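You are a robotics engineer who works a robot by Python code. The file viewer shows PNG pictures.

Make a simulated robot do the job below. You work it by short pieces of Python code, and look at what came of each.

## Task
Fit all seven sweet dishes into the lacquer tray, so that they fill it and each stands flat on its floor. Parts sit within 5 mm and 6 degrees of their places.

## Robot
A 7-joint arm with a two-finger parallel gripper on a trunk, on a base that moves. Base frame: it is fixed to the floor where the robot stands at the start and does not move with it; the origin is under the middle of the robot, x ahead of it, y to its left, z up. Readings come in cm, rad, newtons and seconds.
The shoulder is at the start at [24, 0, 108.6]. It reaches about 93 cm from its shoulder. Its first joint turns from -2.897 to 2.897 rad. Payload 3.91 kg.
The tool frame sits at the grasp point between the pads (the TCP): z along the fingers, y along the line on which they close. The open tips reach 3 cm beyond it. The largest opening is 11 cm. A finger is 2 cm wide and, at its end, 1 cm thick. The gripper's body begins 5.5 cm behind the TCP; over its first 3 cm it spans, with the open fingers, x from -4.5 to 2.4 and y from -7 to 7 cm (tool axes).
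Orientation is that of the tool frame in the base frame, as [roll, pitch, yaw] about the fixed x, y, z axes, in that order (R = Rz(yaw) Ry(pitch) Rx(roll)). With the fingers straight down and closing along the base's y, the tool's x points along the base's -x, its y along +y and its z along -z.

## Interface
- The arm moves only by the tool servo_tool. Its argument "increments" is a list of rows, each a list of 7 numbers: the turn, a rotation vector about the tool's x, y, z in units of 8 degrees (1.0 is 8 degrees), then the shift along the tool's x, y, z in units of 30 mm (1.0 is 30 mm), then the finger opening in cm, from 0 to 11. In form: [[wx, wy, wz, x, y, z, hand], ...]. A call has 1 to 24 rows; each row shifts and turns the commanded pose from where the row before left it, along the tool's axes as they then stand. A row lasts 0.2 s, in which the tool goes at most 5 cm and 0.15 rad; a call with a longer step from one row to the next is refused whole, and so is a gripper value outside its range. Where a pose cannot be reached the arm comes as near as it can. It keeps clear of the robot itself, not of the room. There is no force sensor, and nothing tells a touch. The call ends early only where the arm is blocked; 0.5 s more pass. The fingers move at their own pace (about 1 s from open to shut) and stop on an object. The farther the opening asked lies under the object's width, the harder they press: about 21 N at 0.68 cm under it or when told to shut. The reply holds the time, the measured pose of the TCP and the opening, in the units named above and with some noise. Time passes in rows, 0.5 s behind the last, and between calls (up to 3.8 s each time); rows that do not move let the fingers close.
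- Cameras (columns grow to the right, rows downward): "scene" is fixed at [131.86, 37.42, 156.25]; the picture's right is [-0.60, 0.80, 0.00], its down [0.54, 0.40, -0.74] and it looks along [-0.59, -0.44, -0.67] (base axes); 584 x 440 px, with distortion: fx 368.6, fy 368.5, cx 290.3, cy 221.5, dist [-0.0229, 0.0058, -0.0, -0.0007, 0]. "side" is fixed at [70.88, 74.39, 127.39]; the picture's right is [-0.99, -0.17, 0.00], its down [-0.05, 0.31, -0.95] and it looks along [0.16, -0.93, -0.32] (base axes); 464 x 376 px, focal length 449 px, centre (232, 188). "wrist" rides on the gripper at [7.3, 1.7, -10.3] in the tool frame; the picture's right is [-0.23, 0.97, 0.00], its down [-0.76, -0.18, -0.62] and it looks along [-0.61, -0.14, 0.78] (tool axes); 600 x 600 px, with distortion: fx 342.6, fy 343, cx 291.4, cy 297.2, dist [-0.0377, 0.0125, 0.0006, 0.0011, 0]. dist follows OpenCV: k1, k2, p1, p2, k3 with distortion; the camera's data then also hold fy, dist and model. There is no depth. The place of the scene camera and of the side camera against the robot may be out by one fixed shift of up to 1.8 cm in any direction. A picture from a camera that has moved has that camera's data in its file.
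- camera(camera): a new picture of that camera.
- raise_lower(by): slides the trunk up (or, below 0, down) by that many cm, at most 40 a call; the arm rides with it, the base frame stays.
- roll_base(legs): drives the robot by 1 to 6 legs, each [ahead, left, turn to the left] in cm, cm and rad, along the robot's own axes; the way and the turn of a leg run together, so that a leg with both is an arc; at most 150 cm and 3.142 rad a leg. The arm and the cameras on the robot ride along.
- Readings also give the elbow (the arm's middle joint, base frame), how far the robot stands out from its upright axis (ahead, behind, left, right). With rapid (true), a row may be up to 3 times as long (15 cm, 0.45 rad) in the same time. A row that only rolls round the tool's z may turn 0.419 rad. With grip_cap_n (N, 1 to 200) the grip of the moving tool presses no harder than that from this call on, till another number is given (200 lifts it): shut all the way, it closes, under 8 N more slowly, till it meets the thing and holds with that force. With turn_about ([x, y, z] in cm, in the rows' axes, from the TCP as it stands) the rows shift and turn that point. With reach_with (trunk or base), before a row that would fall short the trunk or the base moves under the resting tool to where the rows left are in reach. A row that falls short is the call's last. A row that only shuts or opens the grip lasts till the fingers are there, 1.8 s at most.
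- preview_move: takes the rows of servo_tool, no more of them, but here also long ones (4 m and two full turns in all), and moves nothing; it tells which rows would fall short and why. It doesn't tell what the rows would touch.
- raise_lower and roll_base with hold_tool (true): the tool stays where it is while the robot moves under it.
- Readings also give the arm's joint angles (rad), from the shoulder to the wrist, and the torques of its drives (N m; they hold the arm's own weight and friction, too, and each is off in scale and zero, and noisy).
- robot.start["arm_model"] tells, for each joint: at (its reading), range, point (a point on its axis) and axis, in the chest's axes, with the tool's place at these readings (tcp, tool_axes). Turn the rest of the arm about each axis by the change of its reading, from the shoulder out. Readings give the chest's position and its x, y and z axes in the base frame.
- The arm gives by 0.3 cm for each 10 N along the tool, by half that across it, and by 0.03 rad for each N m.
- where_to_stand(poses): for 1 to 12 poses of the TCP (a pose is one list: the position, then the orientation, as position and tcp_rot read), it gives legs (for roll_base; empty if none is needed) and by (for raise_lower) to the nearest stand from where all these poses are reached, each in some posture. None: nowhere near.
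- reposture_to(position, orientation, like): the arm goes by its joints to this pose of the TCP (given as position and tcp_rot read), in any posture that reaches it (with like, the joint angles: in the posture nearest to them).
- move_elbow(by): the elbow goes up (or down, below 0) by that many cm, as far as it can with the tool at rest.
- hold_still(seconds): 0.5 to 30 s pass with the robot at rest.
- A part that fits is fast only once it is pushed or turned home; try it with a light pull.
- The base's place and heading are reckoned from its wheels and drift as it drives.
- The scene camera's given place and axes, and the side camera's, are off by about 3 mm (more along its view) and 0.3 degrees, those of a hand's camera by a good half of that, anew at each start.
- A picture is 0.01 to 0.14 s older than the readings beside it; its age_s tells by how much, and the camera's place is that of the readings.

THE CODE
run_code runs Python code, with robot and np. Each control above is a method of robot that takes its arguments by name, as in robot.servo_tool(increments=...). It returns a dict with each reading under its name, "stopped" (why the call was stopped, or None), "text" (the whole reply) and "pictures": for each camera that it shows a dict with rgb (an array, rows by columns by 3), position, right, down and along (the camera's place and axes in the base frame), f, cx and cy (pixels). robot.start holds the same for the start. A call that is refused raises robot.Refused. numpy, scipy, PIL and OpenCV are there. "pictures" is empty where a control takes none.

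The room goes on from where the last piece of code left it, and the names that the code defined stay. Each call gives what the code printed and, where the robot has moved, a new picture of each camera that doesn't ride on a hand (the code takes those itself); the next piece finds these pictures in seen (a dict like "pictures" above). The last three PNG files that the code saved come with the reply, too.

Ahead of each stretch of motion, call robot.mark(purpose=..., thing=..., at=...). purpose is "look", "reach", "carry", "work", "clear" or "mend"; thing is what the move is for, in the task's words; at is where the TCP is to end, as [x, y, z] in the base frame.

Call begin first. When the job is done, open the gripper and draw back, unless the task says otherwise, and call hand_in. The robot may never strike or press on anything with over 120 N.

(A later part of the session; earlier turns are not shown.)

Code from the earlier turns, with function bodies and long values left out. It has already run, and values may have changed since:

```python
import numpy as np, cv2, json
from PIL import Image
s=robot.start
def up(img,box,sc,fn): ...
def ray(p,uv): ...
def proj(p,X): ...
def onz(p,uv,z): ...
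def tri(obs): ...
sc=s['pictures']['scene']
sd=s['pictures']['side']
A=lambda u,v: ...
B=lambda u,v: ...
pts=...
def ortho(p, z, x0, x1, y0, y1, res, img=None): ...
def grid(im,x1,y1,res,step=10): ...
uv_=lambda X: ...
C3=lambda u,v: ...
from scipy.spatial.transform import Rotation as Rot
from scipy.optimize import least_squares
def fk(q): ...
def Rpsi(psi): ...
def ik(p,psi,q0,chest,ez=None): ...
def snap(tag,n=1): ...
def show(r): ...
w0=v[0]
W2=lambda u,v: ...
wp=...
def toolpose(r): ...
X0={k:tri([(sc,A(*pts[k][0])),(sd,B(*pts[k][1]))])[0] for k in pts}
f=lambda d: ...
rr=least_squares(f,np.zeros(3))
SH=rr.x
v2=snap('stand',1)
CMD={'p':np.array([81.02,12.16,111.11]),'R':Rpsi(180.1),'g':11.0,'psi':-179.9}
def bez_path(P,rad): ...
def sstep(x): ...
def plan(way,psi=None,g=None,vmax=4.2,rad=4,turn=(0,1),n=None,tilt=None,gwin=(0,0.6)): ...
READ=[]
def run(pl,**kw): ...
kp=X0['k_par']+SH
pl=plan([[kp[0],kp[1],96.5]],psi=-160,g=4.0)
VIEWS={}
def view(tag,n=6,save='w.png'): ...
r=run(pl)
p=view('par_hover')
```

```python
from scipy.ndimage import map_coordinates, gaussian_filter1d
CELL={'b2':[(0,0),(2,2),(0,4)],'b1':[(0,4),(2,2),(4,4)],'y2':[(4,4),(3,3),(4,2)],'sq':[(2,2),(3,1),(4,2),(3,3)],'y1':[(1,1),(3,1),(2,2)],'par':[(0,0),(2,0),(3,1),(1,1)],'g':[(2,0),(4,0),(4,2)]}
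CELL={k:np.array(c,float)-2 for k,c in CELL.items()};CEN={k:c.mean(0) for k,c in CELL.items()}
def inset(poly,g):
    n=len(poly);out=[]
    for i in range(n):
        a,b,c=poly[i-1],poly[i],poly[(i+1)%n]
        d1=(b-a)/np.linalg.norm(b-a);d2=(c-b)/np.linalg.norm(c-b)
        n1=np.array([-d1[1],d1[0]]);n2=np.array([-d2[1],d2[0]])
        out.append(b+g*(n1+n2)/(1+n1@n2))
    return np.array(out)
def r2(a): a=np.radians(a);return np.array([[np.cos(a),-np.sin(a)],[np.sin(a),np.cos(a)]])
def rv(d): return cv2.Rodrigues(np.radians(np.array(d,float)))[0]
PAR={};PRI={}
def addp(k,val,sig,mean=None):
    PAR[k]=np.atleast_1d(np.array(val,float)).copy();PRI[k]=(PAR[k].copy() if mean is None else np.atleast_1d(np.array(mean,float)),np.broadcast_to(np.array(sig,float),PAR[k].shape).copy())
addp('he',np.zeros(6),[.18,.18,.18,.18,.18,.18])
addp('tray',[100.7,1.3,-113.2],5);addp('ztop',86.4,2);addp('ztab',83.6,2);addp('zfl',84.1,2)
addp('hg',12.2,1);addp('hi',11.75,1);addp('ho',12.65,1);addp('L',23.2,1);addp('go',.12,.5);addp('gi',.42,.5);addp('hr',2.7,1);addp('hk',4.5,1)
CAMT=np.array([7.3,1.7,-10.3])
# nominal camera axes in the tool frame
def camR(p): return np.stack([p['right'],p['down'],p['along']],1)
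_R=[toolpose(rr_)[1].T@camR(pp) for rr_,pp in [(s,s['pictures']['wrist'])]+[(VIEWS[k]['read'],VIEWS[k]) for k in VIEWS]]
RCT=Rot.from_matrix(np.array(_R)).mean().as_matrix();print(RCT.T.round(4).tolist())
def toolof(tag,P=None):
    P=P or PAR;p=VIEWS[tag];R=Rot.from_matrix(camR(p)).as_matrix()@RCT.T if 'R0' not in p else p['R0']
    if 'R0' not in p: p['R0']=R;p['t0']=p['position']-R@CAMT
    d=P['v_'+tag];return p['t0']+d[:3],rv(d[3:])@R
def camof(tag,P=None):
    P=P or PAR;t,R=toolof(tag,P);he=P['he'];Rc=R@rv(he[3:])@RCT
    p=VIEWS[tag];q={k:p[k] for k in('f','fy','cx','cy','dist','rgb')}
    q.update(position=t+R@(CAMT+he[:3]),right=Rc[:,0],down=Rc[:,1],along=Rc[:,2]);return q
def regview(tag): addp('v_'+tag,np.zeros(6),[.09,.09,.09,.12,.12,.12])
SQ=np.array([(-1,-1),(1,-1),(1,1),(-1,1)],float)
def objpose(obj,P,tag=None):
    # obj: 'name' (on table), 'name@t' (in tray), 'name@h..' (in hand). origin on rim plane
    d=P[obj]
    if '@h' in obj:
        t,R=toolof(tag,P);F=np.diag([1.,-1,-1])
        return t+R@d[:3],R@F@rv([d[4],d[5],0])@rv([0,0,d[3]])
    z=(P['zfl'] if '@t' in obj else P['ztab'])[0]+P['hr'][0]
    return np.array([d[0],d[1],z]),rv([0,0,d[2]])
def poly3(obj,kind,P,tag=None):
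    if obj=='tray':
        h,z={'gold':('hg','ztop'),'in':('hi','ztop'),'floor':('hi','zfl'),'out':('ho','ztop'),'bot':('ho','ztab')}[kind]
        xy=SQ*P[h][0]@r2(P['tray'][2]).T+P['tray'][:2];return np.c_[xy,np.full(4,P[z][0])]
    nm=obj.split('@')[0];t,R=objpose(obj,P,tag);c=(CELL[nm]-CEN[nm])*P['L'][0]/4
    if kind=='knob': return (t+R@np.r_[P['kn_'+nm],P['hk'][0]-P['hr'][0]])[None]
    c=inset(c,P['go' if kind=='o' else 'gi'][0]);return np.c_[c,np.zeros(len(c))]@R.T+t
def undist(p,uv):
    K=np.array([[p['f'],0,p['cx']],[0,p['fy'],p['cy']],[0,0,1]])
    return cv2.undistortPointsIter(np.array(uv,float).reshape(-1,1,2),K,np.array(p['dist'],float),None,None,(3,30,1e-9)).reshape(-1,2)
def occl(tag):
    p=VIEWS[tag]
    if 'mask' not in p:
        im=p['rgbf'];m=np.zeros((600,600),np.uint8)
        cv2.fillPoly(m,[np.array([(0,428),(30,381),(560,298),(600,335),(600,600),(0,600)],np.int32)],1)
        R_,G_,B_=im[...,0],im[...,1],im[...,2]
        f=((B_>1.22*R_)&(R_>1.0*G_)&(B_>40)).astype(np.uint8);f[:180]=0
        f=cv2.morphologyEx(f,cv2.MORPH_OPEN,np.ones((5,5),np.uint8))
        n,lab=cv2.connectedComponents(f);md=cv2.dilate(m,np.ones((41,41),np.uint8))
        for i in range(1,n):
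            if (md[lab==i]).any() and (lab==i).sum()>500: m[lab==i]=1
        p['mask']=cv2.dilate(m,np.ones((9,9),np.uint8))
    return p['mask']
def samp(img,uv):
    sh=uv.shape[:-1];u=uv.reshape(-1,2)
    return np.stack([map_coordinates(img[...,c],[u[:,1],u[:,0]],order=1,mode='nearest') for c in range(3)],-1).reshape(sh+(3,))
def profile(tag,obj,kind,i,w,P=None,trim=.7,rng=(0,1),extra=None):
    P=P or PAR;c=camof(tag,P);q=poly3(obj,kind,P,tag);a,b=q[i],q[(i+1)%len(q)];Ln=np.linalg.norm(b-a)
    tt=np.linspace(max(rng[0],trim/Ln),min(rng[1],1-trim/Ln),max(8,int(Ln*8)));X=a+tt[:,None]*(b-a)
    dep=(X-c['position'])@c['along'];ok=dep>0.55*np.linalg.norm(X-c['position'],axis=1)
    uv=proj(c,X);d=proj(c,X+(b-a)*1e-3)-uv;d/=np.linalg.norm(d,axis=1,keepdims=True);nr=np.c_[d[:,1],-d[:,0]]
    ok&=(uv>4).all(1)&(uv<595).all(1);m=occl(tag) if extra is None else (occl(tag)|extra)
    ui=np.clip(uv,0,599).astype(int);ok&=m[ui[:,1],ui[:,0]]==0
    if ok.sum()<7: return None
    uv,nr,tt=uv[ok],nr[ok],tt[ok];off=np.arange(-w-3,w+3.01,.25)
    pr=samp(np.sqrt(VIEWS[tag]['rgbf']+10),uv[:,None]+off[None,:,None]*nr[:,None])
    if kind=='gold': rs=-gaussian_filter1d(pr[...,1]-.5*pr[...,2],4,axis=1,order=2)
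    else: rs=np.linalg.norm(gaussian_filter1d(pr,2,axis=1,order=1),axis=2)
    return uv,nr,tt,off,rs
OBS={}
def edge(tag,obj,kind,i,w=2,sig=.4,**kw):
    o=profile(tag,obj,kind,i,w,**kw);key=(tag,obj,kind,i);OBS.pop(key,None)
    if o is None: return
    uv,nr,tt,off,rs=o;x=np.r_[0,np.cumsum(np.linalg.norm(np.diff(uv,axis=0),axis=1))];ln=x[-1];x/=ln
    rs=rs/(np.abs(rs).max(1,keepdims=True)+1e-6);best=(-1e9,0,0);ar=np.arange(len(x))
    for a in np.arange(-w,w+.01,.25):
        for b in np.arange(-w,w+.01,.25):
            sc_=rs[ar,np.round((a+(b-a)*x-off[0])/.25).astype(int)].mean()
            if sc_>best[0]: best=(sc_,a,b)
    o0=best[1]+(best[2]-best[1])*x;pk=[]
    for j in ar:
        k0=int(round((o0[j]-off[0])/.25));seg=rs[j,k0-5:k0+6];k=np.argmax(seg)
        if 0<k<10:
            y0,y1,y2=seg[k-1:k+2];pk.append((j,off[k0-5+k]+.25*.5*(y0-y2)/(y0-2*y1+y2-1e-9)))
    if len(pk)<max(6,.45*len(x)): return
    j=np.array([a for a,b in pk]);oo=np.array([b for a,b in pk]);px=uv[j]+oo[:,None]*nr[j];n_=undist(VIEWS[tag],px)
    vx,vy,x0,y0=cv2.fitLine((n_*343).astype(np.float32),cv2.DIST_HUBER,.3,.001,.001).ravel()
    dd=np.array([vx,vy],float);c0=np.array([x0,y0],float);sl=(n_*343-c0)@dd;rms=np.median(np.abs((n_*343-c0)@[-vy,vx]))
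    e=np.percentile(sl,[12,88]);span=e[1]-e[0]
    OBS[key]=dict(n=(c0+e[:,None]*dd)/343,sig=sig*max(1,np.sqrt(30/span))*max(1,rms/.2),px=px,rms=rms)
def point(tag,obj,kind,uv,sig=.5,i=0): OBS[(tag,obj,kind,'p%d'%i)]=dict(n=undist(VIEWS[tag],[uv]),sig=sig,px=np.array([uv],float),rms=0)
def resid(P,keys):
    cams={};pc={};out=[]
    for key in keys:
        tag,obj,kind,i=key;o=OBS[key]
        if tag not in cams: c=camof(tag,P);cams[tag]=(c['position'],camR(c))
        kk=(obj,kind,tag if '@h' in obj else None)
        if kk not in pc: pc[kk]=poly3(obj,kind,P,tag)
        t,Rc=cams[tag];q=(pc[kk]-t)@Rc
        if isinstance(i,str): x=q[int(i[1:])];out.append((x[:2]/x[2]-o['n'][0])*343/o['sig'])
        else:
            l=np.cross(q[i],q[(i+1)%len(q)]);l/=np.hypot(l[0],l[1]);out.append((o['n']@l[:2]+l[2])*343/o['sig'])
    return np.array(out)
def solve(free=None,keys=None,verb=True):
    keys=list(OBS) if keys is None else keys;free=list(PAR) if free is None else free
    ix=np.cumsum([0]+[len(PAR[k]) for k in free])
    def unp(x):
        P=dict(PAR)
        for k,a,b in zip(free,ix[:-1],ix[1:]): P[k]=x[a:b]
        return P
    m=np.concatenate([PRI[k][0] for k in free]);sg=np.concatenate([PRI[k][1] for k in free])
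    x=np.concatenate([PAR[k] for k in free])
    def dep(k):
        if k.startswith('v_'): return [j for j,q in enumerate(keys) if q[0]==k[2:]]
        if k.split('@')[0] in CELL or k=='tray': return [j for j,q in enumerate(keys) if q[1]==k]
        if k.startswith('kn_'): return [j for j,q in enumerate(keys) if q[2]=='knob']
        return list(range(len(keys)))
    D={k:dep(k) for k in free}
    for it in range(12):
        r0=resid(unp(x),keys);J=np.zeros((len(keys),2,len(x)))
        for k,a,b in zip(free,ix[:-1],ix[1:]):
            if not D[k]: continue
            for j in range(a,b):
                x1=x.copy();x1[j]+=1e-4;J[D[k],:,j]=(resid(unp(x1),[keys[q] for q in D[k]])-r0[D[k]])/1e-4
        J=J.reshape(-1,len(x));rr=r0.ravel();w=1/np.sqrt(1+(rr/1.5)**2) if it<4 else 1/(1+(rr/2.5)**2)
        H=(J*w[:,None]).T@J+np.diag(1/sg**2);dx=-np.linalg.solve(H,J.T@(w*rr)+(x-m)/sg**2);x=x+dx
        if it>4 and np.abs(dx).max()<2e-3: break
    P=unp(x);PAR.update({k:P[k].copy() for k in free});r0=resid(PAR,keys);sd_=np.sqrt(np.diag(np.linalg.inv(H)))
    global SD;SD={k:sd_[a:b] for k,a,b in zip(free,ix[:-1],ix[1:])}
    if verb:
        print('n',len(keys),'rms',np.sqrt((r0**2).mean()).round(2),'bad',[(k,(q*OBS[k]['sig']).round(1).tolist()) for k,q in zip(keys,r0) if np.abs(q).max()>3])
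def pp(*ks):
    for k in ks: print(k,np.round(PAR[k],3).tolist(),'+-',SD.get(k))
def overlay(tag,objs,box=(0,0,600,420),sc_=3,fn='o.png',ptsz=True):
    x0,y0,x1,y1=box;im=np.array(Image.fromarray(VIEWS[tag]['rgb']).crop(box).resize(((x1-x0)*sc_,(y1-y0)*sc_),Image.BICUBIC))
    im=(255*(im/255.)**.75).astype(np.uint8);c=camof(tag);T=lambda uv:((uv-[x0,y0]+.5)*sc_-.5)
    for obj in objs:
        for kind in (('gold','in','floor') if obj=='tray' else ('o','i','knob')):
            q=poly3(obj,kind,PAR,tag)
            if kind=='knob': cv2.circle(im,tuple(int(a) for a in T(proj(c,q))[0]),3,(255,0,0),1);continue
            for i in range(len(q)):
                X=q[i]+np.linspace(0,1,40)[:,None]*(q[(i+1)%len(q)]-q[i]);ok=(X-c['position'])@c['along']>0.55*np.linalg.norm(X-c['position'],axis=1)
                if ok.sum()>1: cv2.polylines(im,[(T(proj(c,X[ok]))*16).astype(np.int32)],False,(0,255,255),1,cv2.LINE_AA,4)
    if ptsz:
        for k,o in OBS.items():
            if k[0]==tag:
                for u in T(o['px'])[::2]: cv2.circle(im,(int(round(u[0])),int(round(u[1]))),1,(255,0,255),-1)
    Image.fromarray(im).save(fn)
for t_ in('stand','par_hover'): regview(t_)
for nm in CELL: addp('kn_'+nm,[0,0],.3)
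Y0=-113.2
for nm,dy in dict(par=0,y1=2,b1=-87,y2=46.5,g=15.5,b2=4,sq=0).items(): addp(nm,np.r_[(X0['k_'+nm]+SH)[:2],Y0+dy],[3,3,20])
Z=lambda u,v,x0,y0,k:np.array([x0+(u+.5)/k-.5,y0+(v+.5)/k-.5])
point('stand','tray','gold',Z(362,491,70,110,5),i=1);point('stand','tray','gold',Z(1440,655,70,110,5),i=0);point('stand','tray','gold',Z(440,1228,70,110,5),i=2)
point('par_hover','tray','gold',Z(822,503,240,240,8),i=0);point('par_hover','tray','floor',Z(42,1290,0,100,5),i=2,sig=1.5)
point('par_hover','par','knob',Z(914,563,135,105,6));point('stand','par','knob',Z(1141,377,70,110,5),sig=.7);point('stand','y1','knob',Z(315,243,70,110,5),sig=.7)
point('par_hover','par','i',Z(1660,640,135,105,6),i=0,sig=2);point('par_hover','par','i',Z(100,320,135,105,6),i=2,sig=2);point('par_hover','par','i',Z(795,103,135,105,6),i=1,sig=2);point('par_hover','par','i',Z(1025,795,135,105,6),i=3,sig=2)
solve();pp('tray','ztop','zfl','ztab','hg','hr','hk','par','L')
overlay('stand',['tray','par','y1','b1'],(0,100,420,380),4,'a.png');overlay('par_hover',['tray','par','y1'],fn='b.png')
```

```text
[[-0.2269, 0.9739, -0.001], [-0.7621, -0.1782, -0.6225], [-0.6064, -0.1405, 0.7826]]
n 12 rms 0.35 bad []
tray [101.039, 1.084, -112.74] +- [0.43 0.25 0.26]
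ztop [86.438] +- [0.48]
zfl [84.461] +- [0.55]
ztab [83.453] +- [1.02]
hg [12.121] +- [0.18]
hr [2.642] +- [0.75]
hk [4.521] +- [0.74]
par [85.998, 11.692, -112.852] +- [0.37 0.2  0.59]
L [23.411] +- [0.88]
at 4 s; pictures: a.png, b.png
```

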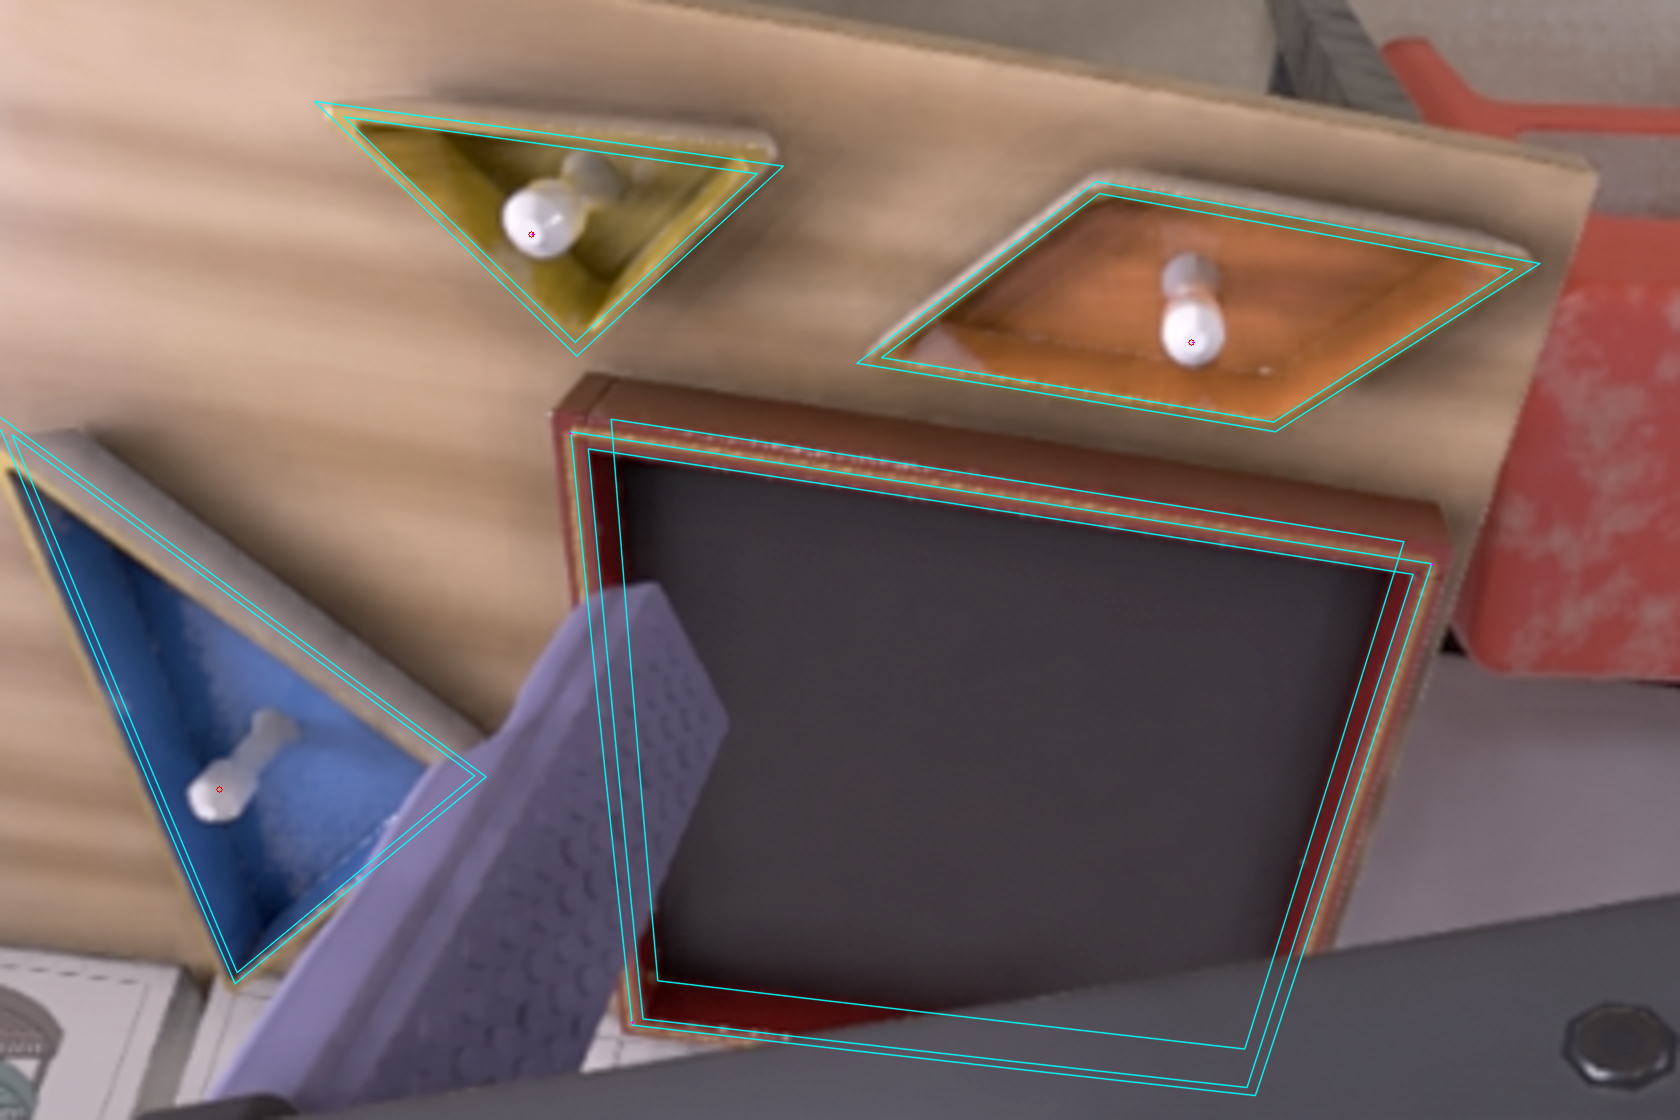

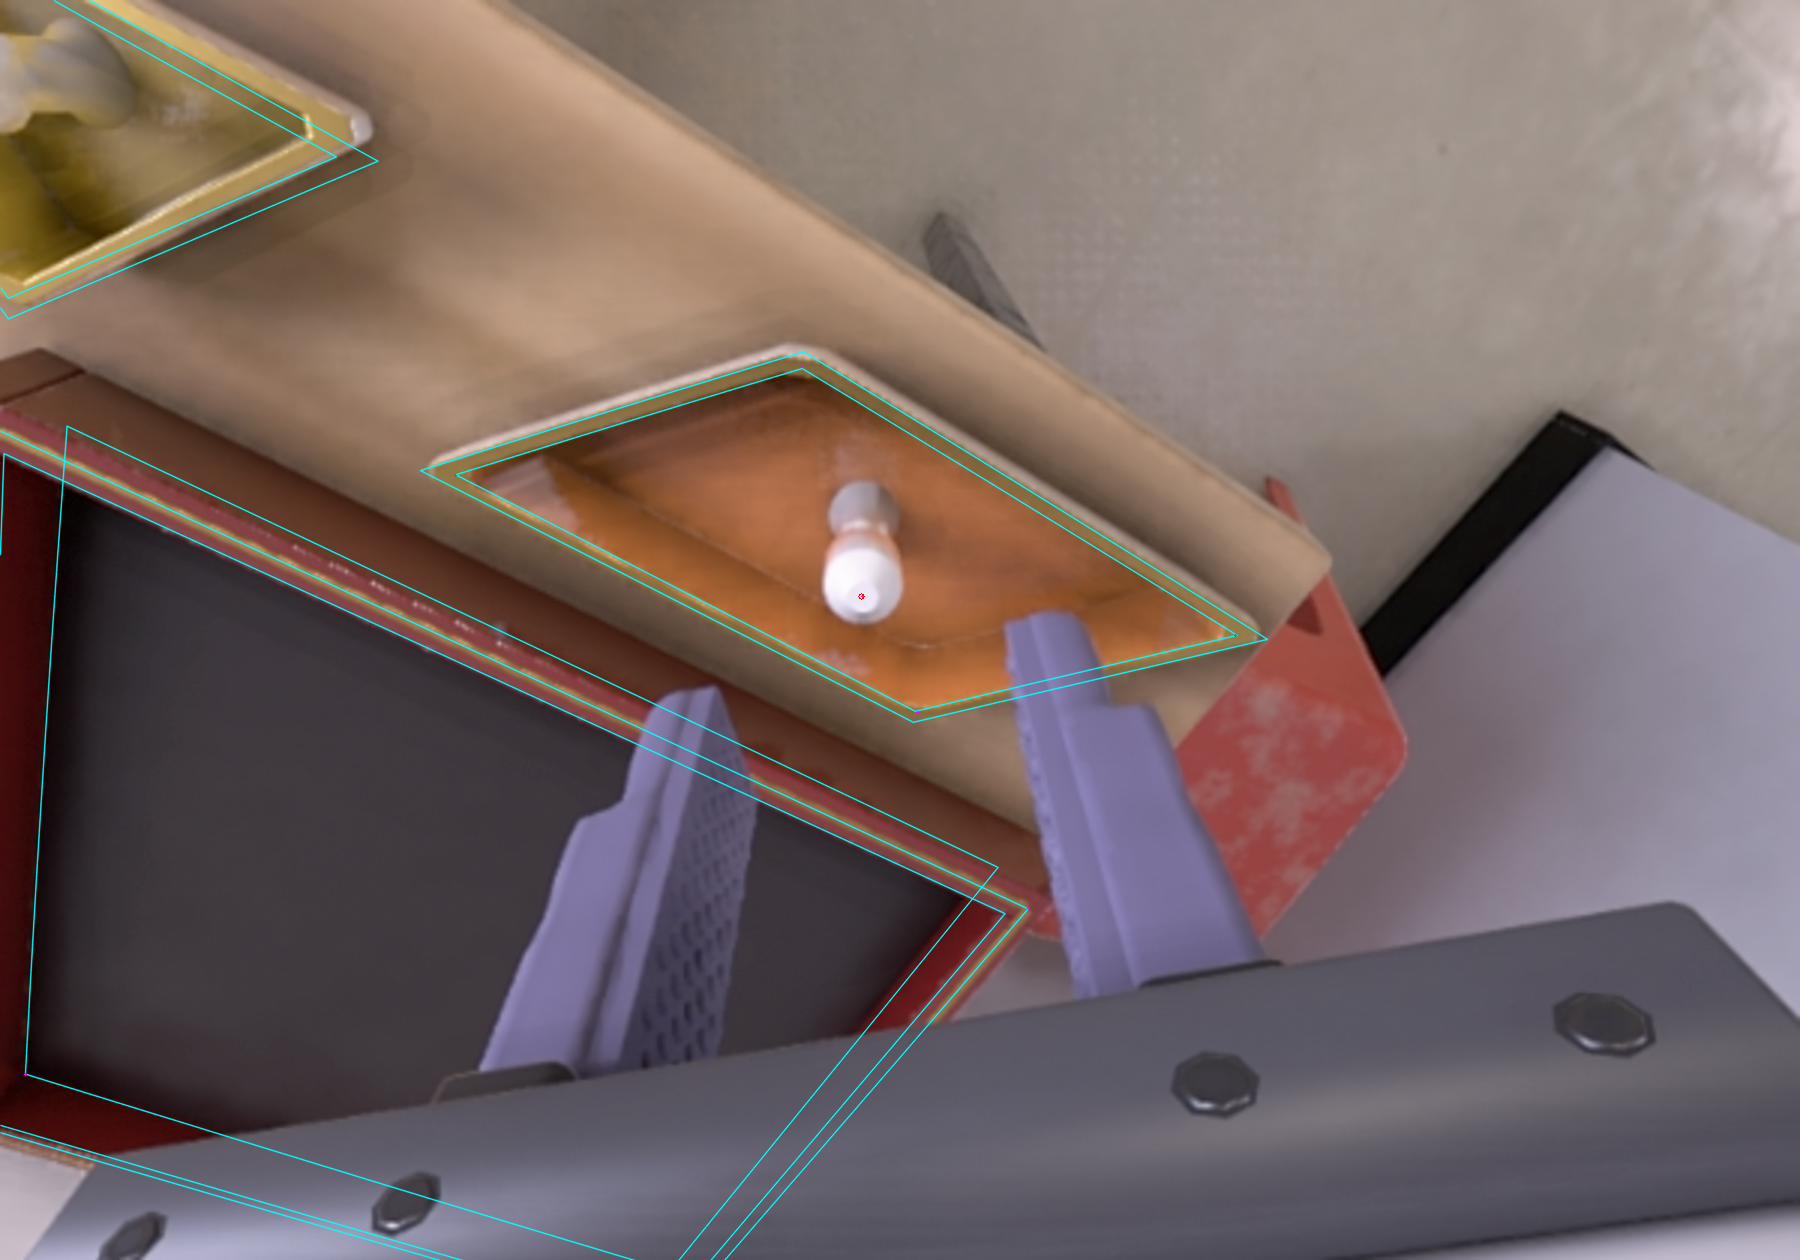

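```python
from scipy.optimize import minimize
def gradimg(tag):
    p=VIEWS[tag]
    if 'gx' not in p:
        im=cv2.GaussianBlur(np.sqrt(p['rgbf']+10).astype(np.float32),(0,0),.7)
        p['gx']=cv2.Sobel(im,cv2.CV_32F,1,0)/8;p['gy']=cv2.Sobel(im,cv2.CV_32F,0,1)/8
    return p['gx'],p['gy']
def align(tag,obj,dxy=.8,da=6,idx=None,step=.1):
    # coarse search: shift and yaw of the rim in its own plane
    c=camof(tag);gx,gy=gradimg(tag);m=occl(tag);t,R=objpose(obj,PAR,tag);X=[];D=[]
    for kind in 'oi':
        q=poly3(obj,kind,PAR,tag)
        for i in range(len(q)):
            a,b=q[i],q[(i+1)%len(q)];Ln=np.linalg.norm(b-a);tt=np.linspace(.6/Ln,1-.6/Ln,int(Ln*2))
            X.append(a+tt[:,None]*(b-a));D.append(np.tile((b-a)/Ln,(len(tt),1)))
    X=np.vstack(X);D=np.vstack(D);uv=proj(c,X);ok=((X-c['position'])@c['along']>.55*np.linalg.norm(X-c['position'],axis=1))&(uv>3).all(1)&(uv<596).all(1)
    ui=np.clip(uv,0,599).astype(int);ok&=m[ui[:,1],ui[:,0]]==0;X=X[ok];D=D[ok]
    d=proj(c,X+D*.01)-proj(c,X);d/=np.linalg.norm(d,axis=1,keepdims=True);nr=np.c_[d[:,1],-d[:,0]]
    g=np.arange(-dxy,dxy+1e-6,step);S=np.stack(np.meshgrid(g,g,[0.]),-1).reshape(-1,3);best=(-1,)
    for a in np.arange(-da,da+.01,.5):
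        Y=((X-t)@rv([0,0,a]).T+t)[None]+S[:,None];u=proj(c,Y.reshape(-1,3)).reshape(len(S),-1,2).astype(np.float32)
        e=cv2.remap(gx,u[...,0],u[...,1],cv2.INTER_LINEAR)*nr[None,:,:1]+cv2.remap(gy,u[...,0],u[...,1],cv2.INTER_LINEAR)*nr[None,:,1:]
        e=np.sqrt(np.linalg.norm(e,axis=2)).mean(1);j=e.argmax()
        if e[j]>best[0]: best=(e[j],a,S[j])
    if '@h' in obj:
        tt,Rt=toolof(tag);PAR[obj][:3]+=Rt.T@best[2];PAR[obj][3]+=best[1]
    else: PAR[obj][:2]+=best[2][:2];PAR[obj][2]+=best[1]
    print('align',obj,best)
def knobmask(tag,obj):
    c=camof(tag);t,R=objpose(obj,PAR,tag);k=poly3(obj,'knob',PAR,tag)[0];m=np.zeros((600,600),np.uint8)
    for h in np.linspace(0,4,12):
        x=k-R[:,2]*h;dep=(x-c['position'])@c['along']
        if dep>3: u=np.clip(proj(c,x)[0],-2000,2000);cv2.circle(m,(int(u[0]),int(u[1])),int(343*.95/dep)+2,1,-1)
    return m
def dish_edges(tag,obj,w=1.5,extra=None):
    m=knobmask(tag,obj)
    if extra is not None: m=m|extra
    for kind in 'oi':
        for i in range(len(CELL[obj.split('@')[0]])): edge(tag,obj,kind,i,w,extra=m,sig=.5,trim=.9 if kind=='o' else .6)
def tray_edges(tag,w=2,kinds=('gold','in','floor','bot','out'),extra=None):
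    c=camof(tag);loc=r2(PAR['tray'][2]).T@(c['position'][:2]-PAR['tray'][:2])
    outw=[-loc[1],loc[0],loc[1],-loc[0]]
    for i in range(4):
        for kind in kinds:
            if kind=='floor' and outw[i]>9: continue
            if kind=='bot' and outw[i]<15: continue
            if kind=='in' and outw[i]<12: continue
            if kind=='out' and outw[i]>12: continue
            edge(tag,'tray',kind,i,w,sig=.3 if kind=='gold' else .6,trim=1.8 if kind=='floor' else .7,extra=extra)
for k in [k for k in OBS if k[2]=='i' or k[2]=='floor']: OBS.pop(k)
align('stand','y1');align('stand','b1')
for t_ in ('stand','par_hover'): tray_edges(t_,4,('gold','floor','bot'))
PAR['gi']+=.06;PAR['go']+=.04
for it in range(3):
    for t_ in ('stand','par_hover'):
        dish_edges(t_,'par');
        if it: dish_edges(t_,'y1');tray_edges(t_)
    if it: dish_edges('stand','b1')
    solve()
    if it==0: align('stand','y1');align('stand','b1')
pp('he','v_stand','v_par_hover','tray','ztop','zfl','ztab','hg','hi','ho','hr','hk','par','y1','b1','L','go','gi','kn_par','kn_y1')
overlay('stand',['tray','par','y1','b1'],(0,100,420,380),4,'a.png');overlay('par_hover',['tray','par','y1'],(0,0,450,400),4,fn='b.png')
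```

```text
align y1 (np.float64(0.9450572104846918), np.float64(1.5), array([-0.1,  0.1,  0. ]))
align b1 (np.float64(1.1941500258038744), np.float64(1.0), array([ 0.8, -0.7,  0. ]))
n 36 rms 1.73 bad [(('stand', 'tray', 'floor', 3), [4.4, 4.9]), (('stand', 'par', 'i', 2), [2.0, 1.5]), (('par_hover', 'par', 'o', 3), [-2.7, 0.4])]
align y1 (np.float64(0.9691389700612152), np.float64(3.0), array([-0. ,  0.2,  0. ]))
align b1 (np.float64(1.248312260221639), np.float64(0.5), array([ 0.7, -0.3,  0. ]))
n 57 rms 1.54 bad [(('stand', 'par', 'i', 3), [-0.0, 1.9]), (('stand', 'y1', 'o', 0), [-2.3, -2.1]), (('stand', 'y1', 'i', 2), [2.0, 2.0]), (('stand', 'tray', 'out', 3), [2.9, 3.1]), (('par_hover', 'par', 'o', 2), [-1.2, -1.7]), (('par_hover', 'y1', 'i', 2), [-1.4, -1.8])]
n 58 rms 1.6 bad [(('stand', 'par', 'i', 0), [2.2, 2.3]), (('stand', 'y1', 'o', 0), [-2.1, -2.1]), (('stand', 'y1', 'i', 2), [1.7, 1.9]), (('par_hover', 'par', 'o', 2), [-1.8, -2.0]), (('par_hover', 'y1', 'i', 2), [-2.6, -2.4])]
he [-0.061, -0.01, 0.004, 0.068, 0.0, 0.016] +- [0.16 0.16 0.18 0.11 0.12 0.18]
v_stand [-0.001, -0.046, 0.009, -0.097, -0.044, -0.049] +- [0.07 0.07 0.09 0.1  0.1  0.09]
v_par_hover [0.001, 0.046, -0.01, 0.047, 0.069, 0.042] +- [0.07 0.07 0.09 0.1  0.1  0.09]
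tray [100.805, 1.11, -112.598] +- [0.28 0.22 0.21]
ztop [86.666] +- [0.3]
zfl [84.433] +- [0.31]
ztab [83.559] +- [0.33]
hg [12.09] +- [0.1]
hi [11.598] +- [0.1]
ho [12.461] +- [0.11]
hr [2.934] +- [0.21]
hk [5.064] +- [0.39]
par [85.817, 11.758, -112.718] +- [0.2  0.18 0.24]
y1 [79.74, -2.7, -108.58] +- [0.19 0.24 0.31]
b1 [93.563, -21.763, -199.574] +- [0.28 0.38 0.35]
L [23.206] +- [0.35]
go [0.162] +- [0.04]
gi [0.363] +- [0.04]
kn_par [0.077, 0.007] +- [0.07 0.13]
kn_y1 [0.095, 0.011] +- [0.16 0.13]
at 4 s; pictures: a.png, b.png
```

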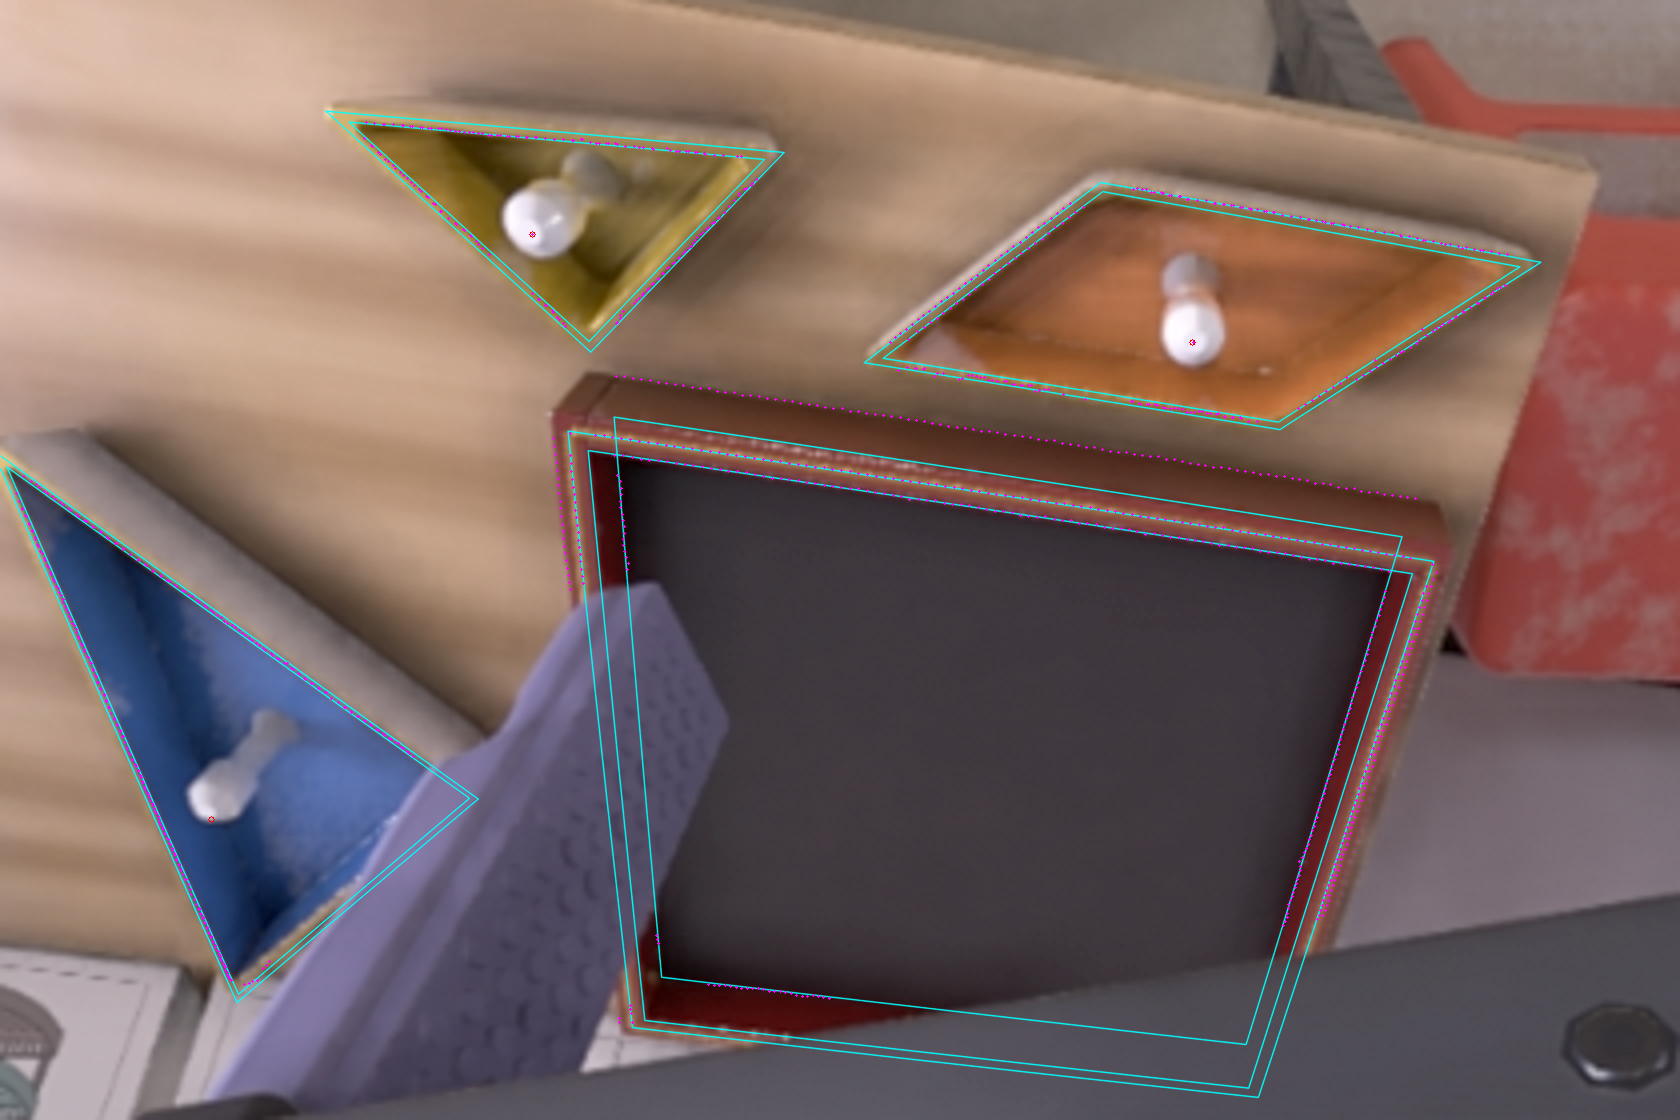

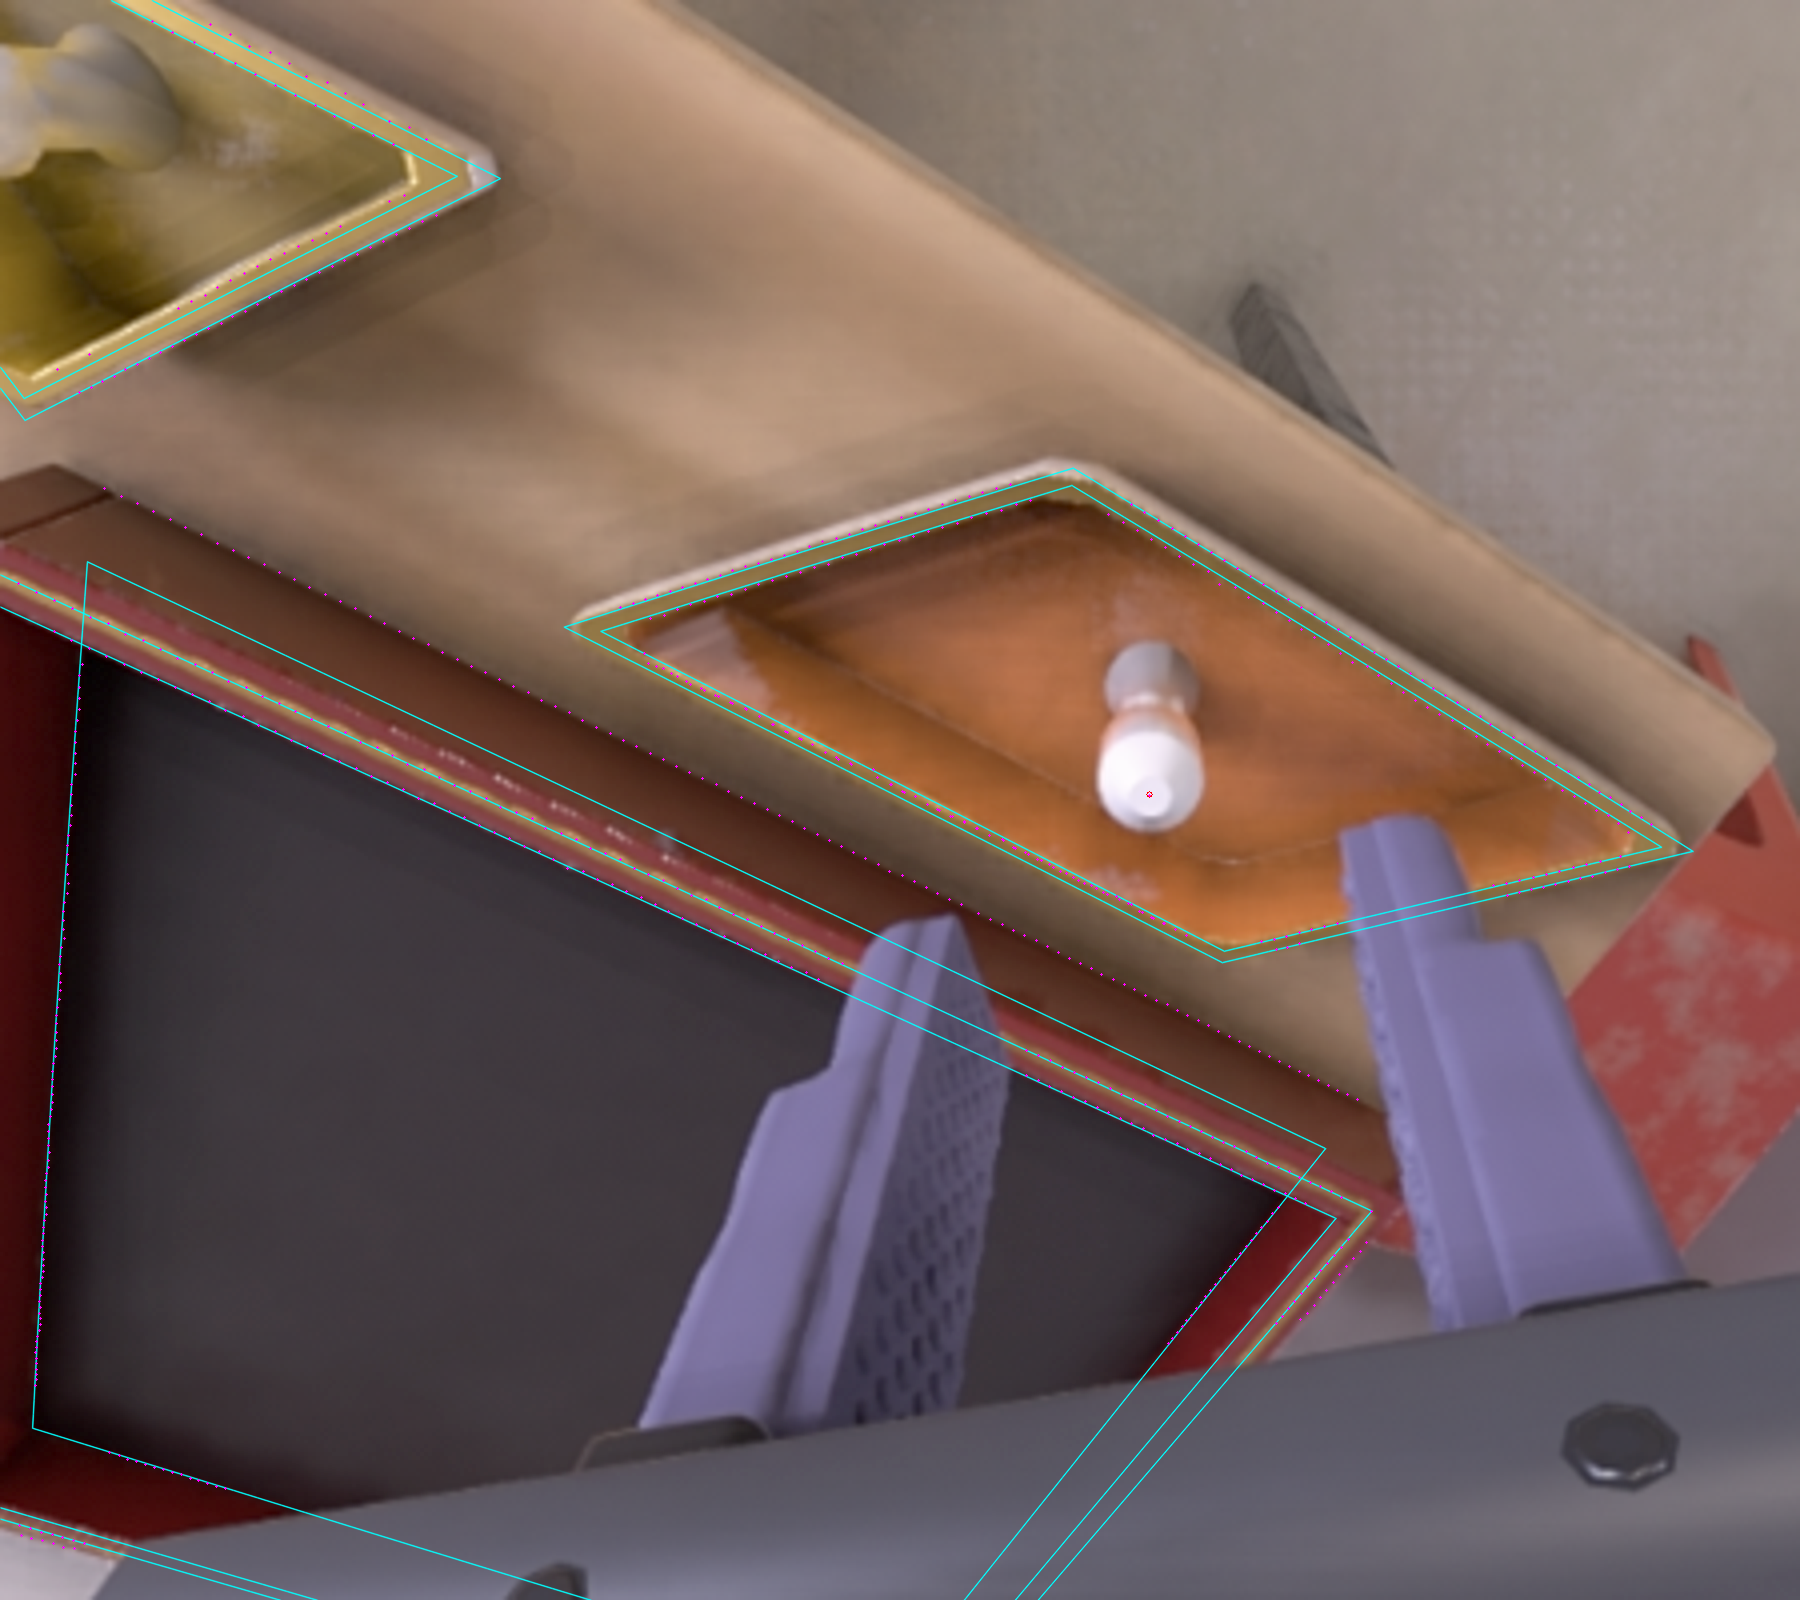

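```python
_poly3=poly3
def poly3(obj,kind,P,tag=None):
    if kind=='m':
        nm=obj.split('@')[0];t,R=objpose(obj,P,tag);c=inset((CELL[nm]-CEN[nm])*P['L'][0]/4,P['gm'][0]);return np.c_[c,np.zeros(len(c))]@R.T+t
    if kind in 'oi':
        P=dict(P);P['go']=P['gm']-BW/2;P['gi']=P['gm']+BW/2
    return _poly3(obj,kind,P,tag)
BW=.3
addp('gm',.28,.4)
for k in ('go','gi'): PAR.pop(k);PRI.pop(k)
_profile=profile
def profile(tag,obj,kind,i,w,P=None,trim=.7,rng=(0,1),extra=None,parts=False):
    if kind!='m': return _profile(tag,obj,kind,i,w,P,trim,rng,extra)
    o=_profile(tag,obj,kind,i,w,P,trim,rng,extra)
    if o is None: return None
    uv,nr,tt,off,_=o;c=camof(tag);q=poly3(obj,'m',PAR,tag);a,b=q[i],q[(i+1)%len(q)];X=a+tt[:,None]*(b-a)
    inw=np.cross([0,0,1.],(b-a)/np.linalg.norm(b-a));hw=((proj(c,X+inw*BW/2)-uv)*nr).sum(1);sg=np.sign(hw)[:,None]
    im=np.sqrt(VIEWS[tag]['rgbf']+10)
    po=samp(im,uv[:,None]+(off[None]-hw[:,None])[...,None]*nr[:,None]);pi=samp(im,uv[:,None]+(off[None]+hw[:,None])[...,None]*nr[:,None])
    ro=gaussian_filter1d(po[...,1]-po[...,2],2.5,axis=1,order=1)*sg
    nm=obj.split('@')[0]
    fi={'par':pi[...,1]-.6*pi[...,0],'sq':pi[...,1]-.5*pi[...,0]-.4*pi[...,2],'g':pi[...,0]-.5*pi[...,1]-.3*pi[...,2],'b1':pi[...,0]-.9*pi[...,2],'b2':pi[...,0]-.9*pi[...,2]}.get(nm,.5*pi[...,0])
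    ri=-gaussian_filter1d(fi,2.5,axis=1,order=1)*sg
    if parts: return off,ro.mean(0),ri.mean(0),hw.mean()
    no=np.abs(ro.mean(0)).max();ni=np.abs(ri.mean(0)).max()
    return uv,nr,tt,off,ro/(no+.01)+ri/(ni+.01)
def dish_edges(tag,obj,w=2,extra=None):
    m=knobmask(tag,obj)
    if extra is not None: m=m|extra
    for i in range(len(CELL[obj.split('@')[0]])): edge(tag,obj,'m',i,w,extra=m,sig=.5,trim=.8)
def widths(tag,obj):
    for i in range(len(CELL[obj.split('@')[0]])):
        o=profile(tag,obj,'m',i,2,extra=knobmask(tag,obj),trim=.8,parts=True)
        if o: off,ro,ri,hw=o;print(tag,obj,i,'outer',off[ro.argmax()],'inner',off[ri.argmax()],'hw',round(hw,2),'width',round(BW*(1+(off[ri.argmax()]-off[ro.argmax()])/2/hw),3))
for k in [k for k in OBS if k[2] in ('i','o') or k[2]=='out']: OBS.pop(k)
for it in range(3):
    for t_ in ('stand','par_hover'):
        dish_edges(t_,'par');dish_edges(t_,'y1');tray_edges(t_,kinds=('gold','in','floor','bot'))
    dish_edges('stand','b1')
    solve()
widths('par_hover','par');widths('par_hover','y1');widths('stand','b1')
pp('he','v_stand','v_par_hover','tray','ztop','zfl','ztab','hg','hi','ho','hr','hk','par','y1','b1','L','gm','kn_par','kn_y1')
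overlay('stand',['tray','par','y1','b1'],(0,100,420,380),4,'a.png');overlay('par_hover',['tray','par','y1'],(0,0,450,400),4,fn='b.png')
```

```text
n 39 rms 0.52 bad []
n 39 rms 0.51 bad []
n 39 rms 0.51 bad []
par_hover par 0 outer 0.25 inner -0.5 hw 2.62 width 0.257
par_hover par 1 outer 0.5 inner -0.5 hw 2.86 width 0.248
par_hover par 2 outer -0.25 inner 0.0 hw 2.19 width 0.317
par_hover par 3 outer 0.0 inner 0.0 hw 2.01 width 0.3
par_hover y1 0 outer 0.5 inner -0.25 hw 3.32 width 0.266
par_hover y1 2 outer -0.25 inner 0.0 hw 3.82 width 0.31
stand b1 0 outer -1.75 inner 0.75 hw 1.04 width 0.662
stand b1 1 outer -1.0 inner 0.75 hw 0.9 width 0.59
stand b1 2 outer -1.25 inner 0.5 hw 1.02 width 0.558
he [-0.057, -0.005, 0.003, -0.016, -0.041, 0.014] +- [0.16 0.16 0.18 0.11 0.13 0.18]
v_stand [-0.0, -0.042, 0.004, -0.085, -0.037, -0.055] +- [0.07 0.07 0.09 0.1  0.1  0.09]
v_par_hover [-0.0, 0.043, -0.005, 0.079, 0.053, 0.049] +- [0.07 0.07 0.09 0.1  0.1  0.09]
tray [100.906, 1.142, -112.647] +- [0.28 0.22 0.21]
ztop [86.562] +- [0.3]
zfl [84.339] +- [0.32]
ztab [83.663] +- [0.62]
hg [12.123] +- [0.11]
hi [11.636] +- [0.11]
ho [12.611] +- [0.31]
hr [2.462] +- [0.56]
hk [4.61] +- [0.6]
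par [85.948, 11.744, -112.562] +- [0.2  0.18 0.25]
y1 [79.681, -2.982, -108.758] +- [0.19 0.25 0.31]
b1 [93.387, -22.042, -199.636] +- [0.28 0.4  0.41]
L [23.526] +- [0.38]
gm [0.277] +- [0.04]
kn_par [0.015, -0.002] +- [0.07 0.14]
kn_y1 [-0.11, 0.081] +- [0.16 0.13]
at 4 s; pictures: a.png, b.png
```

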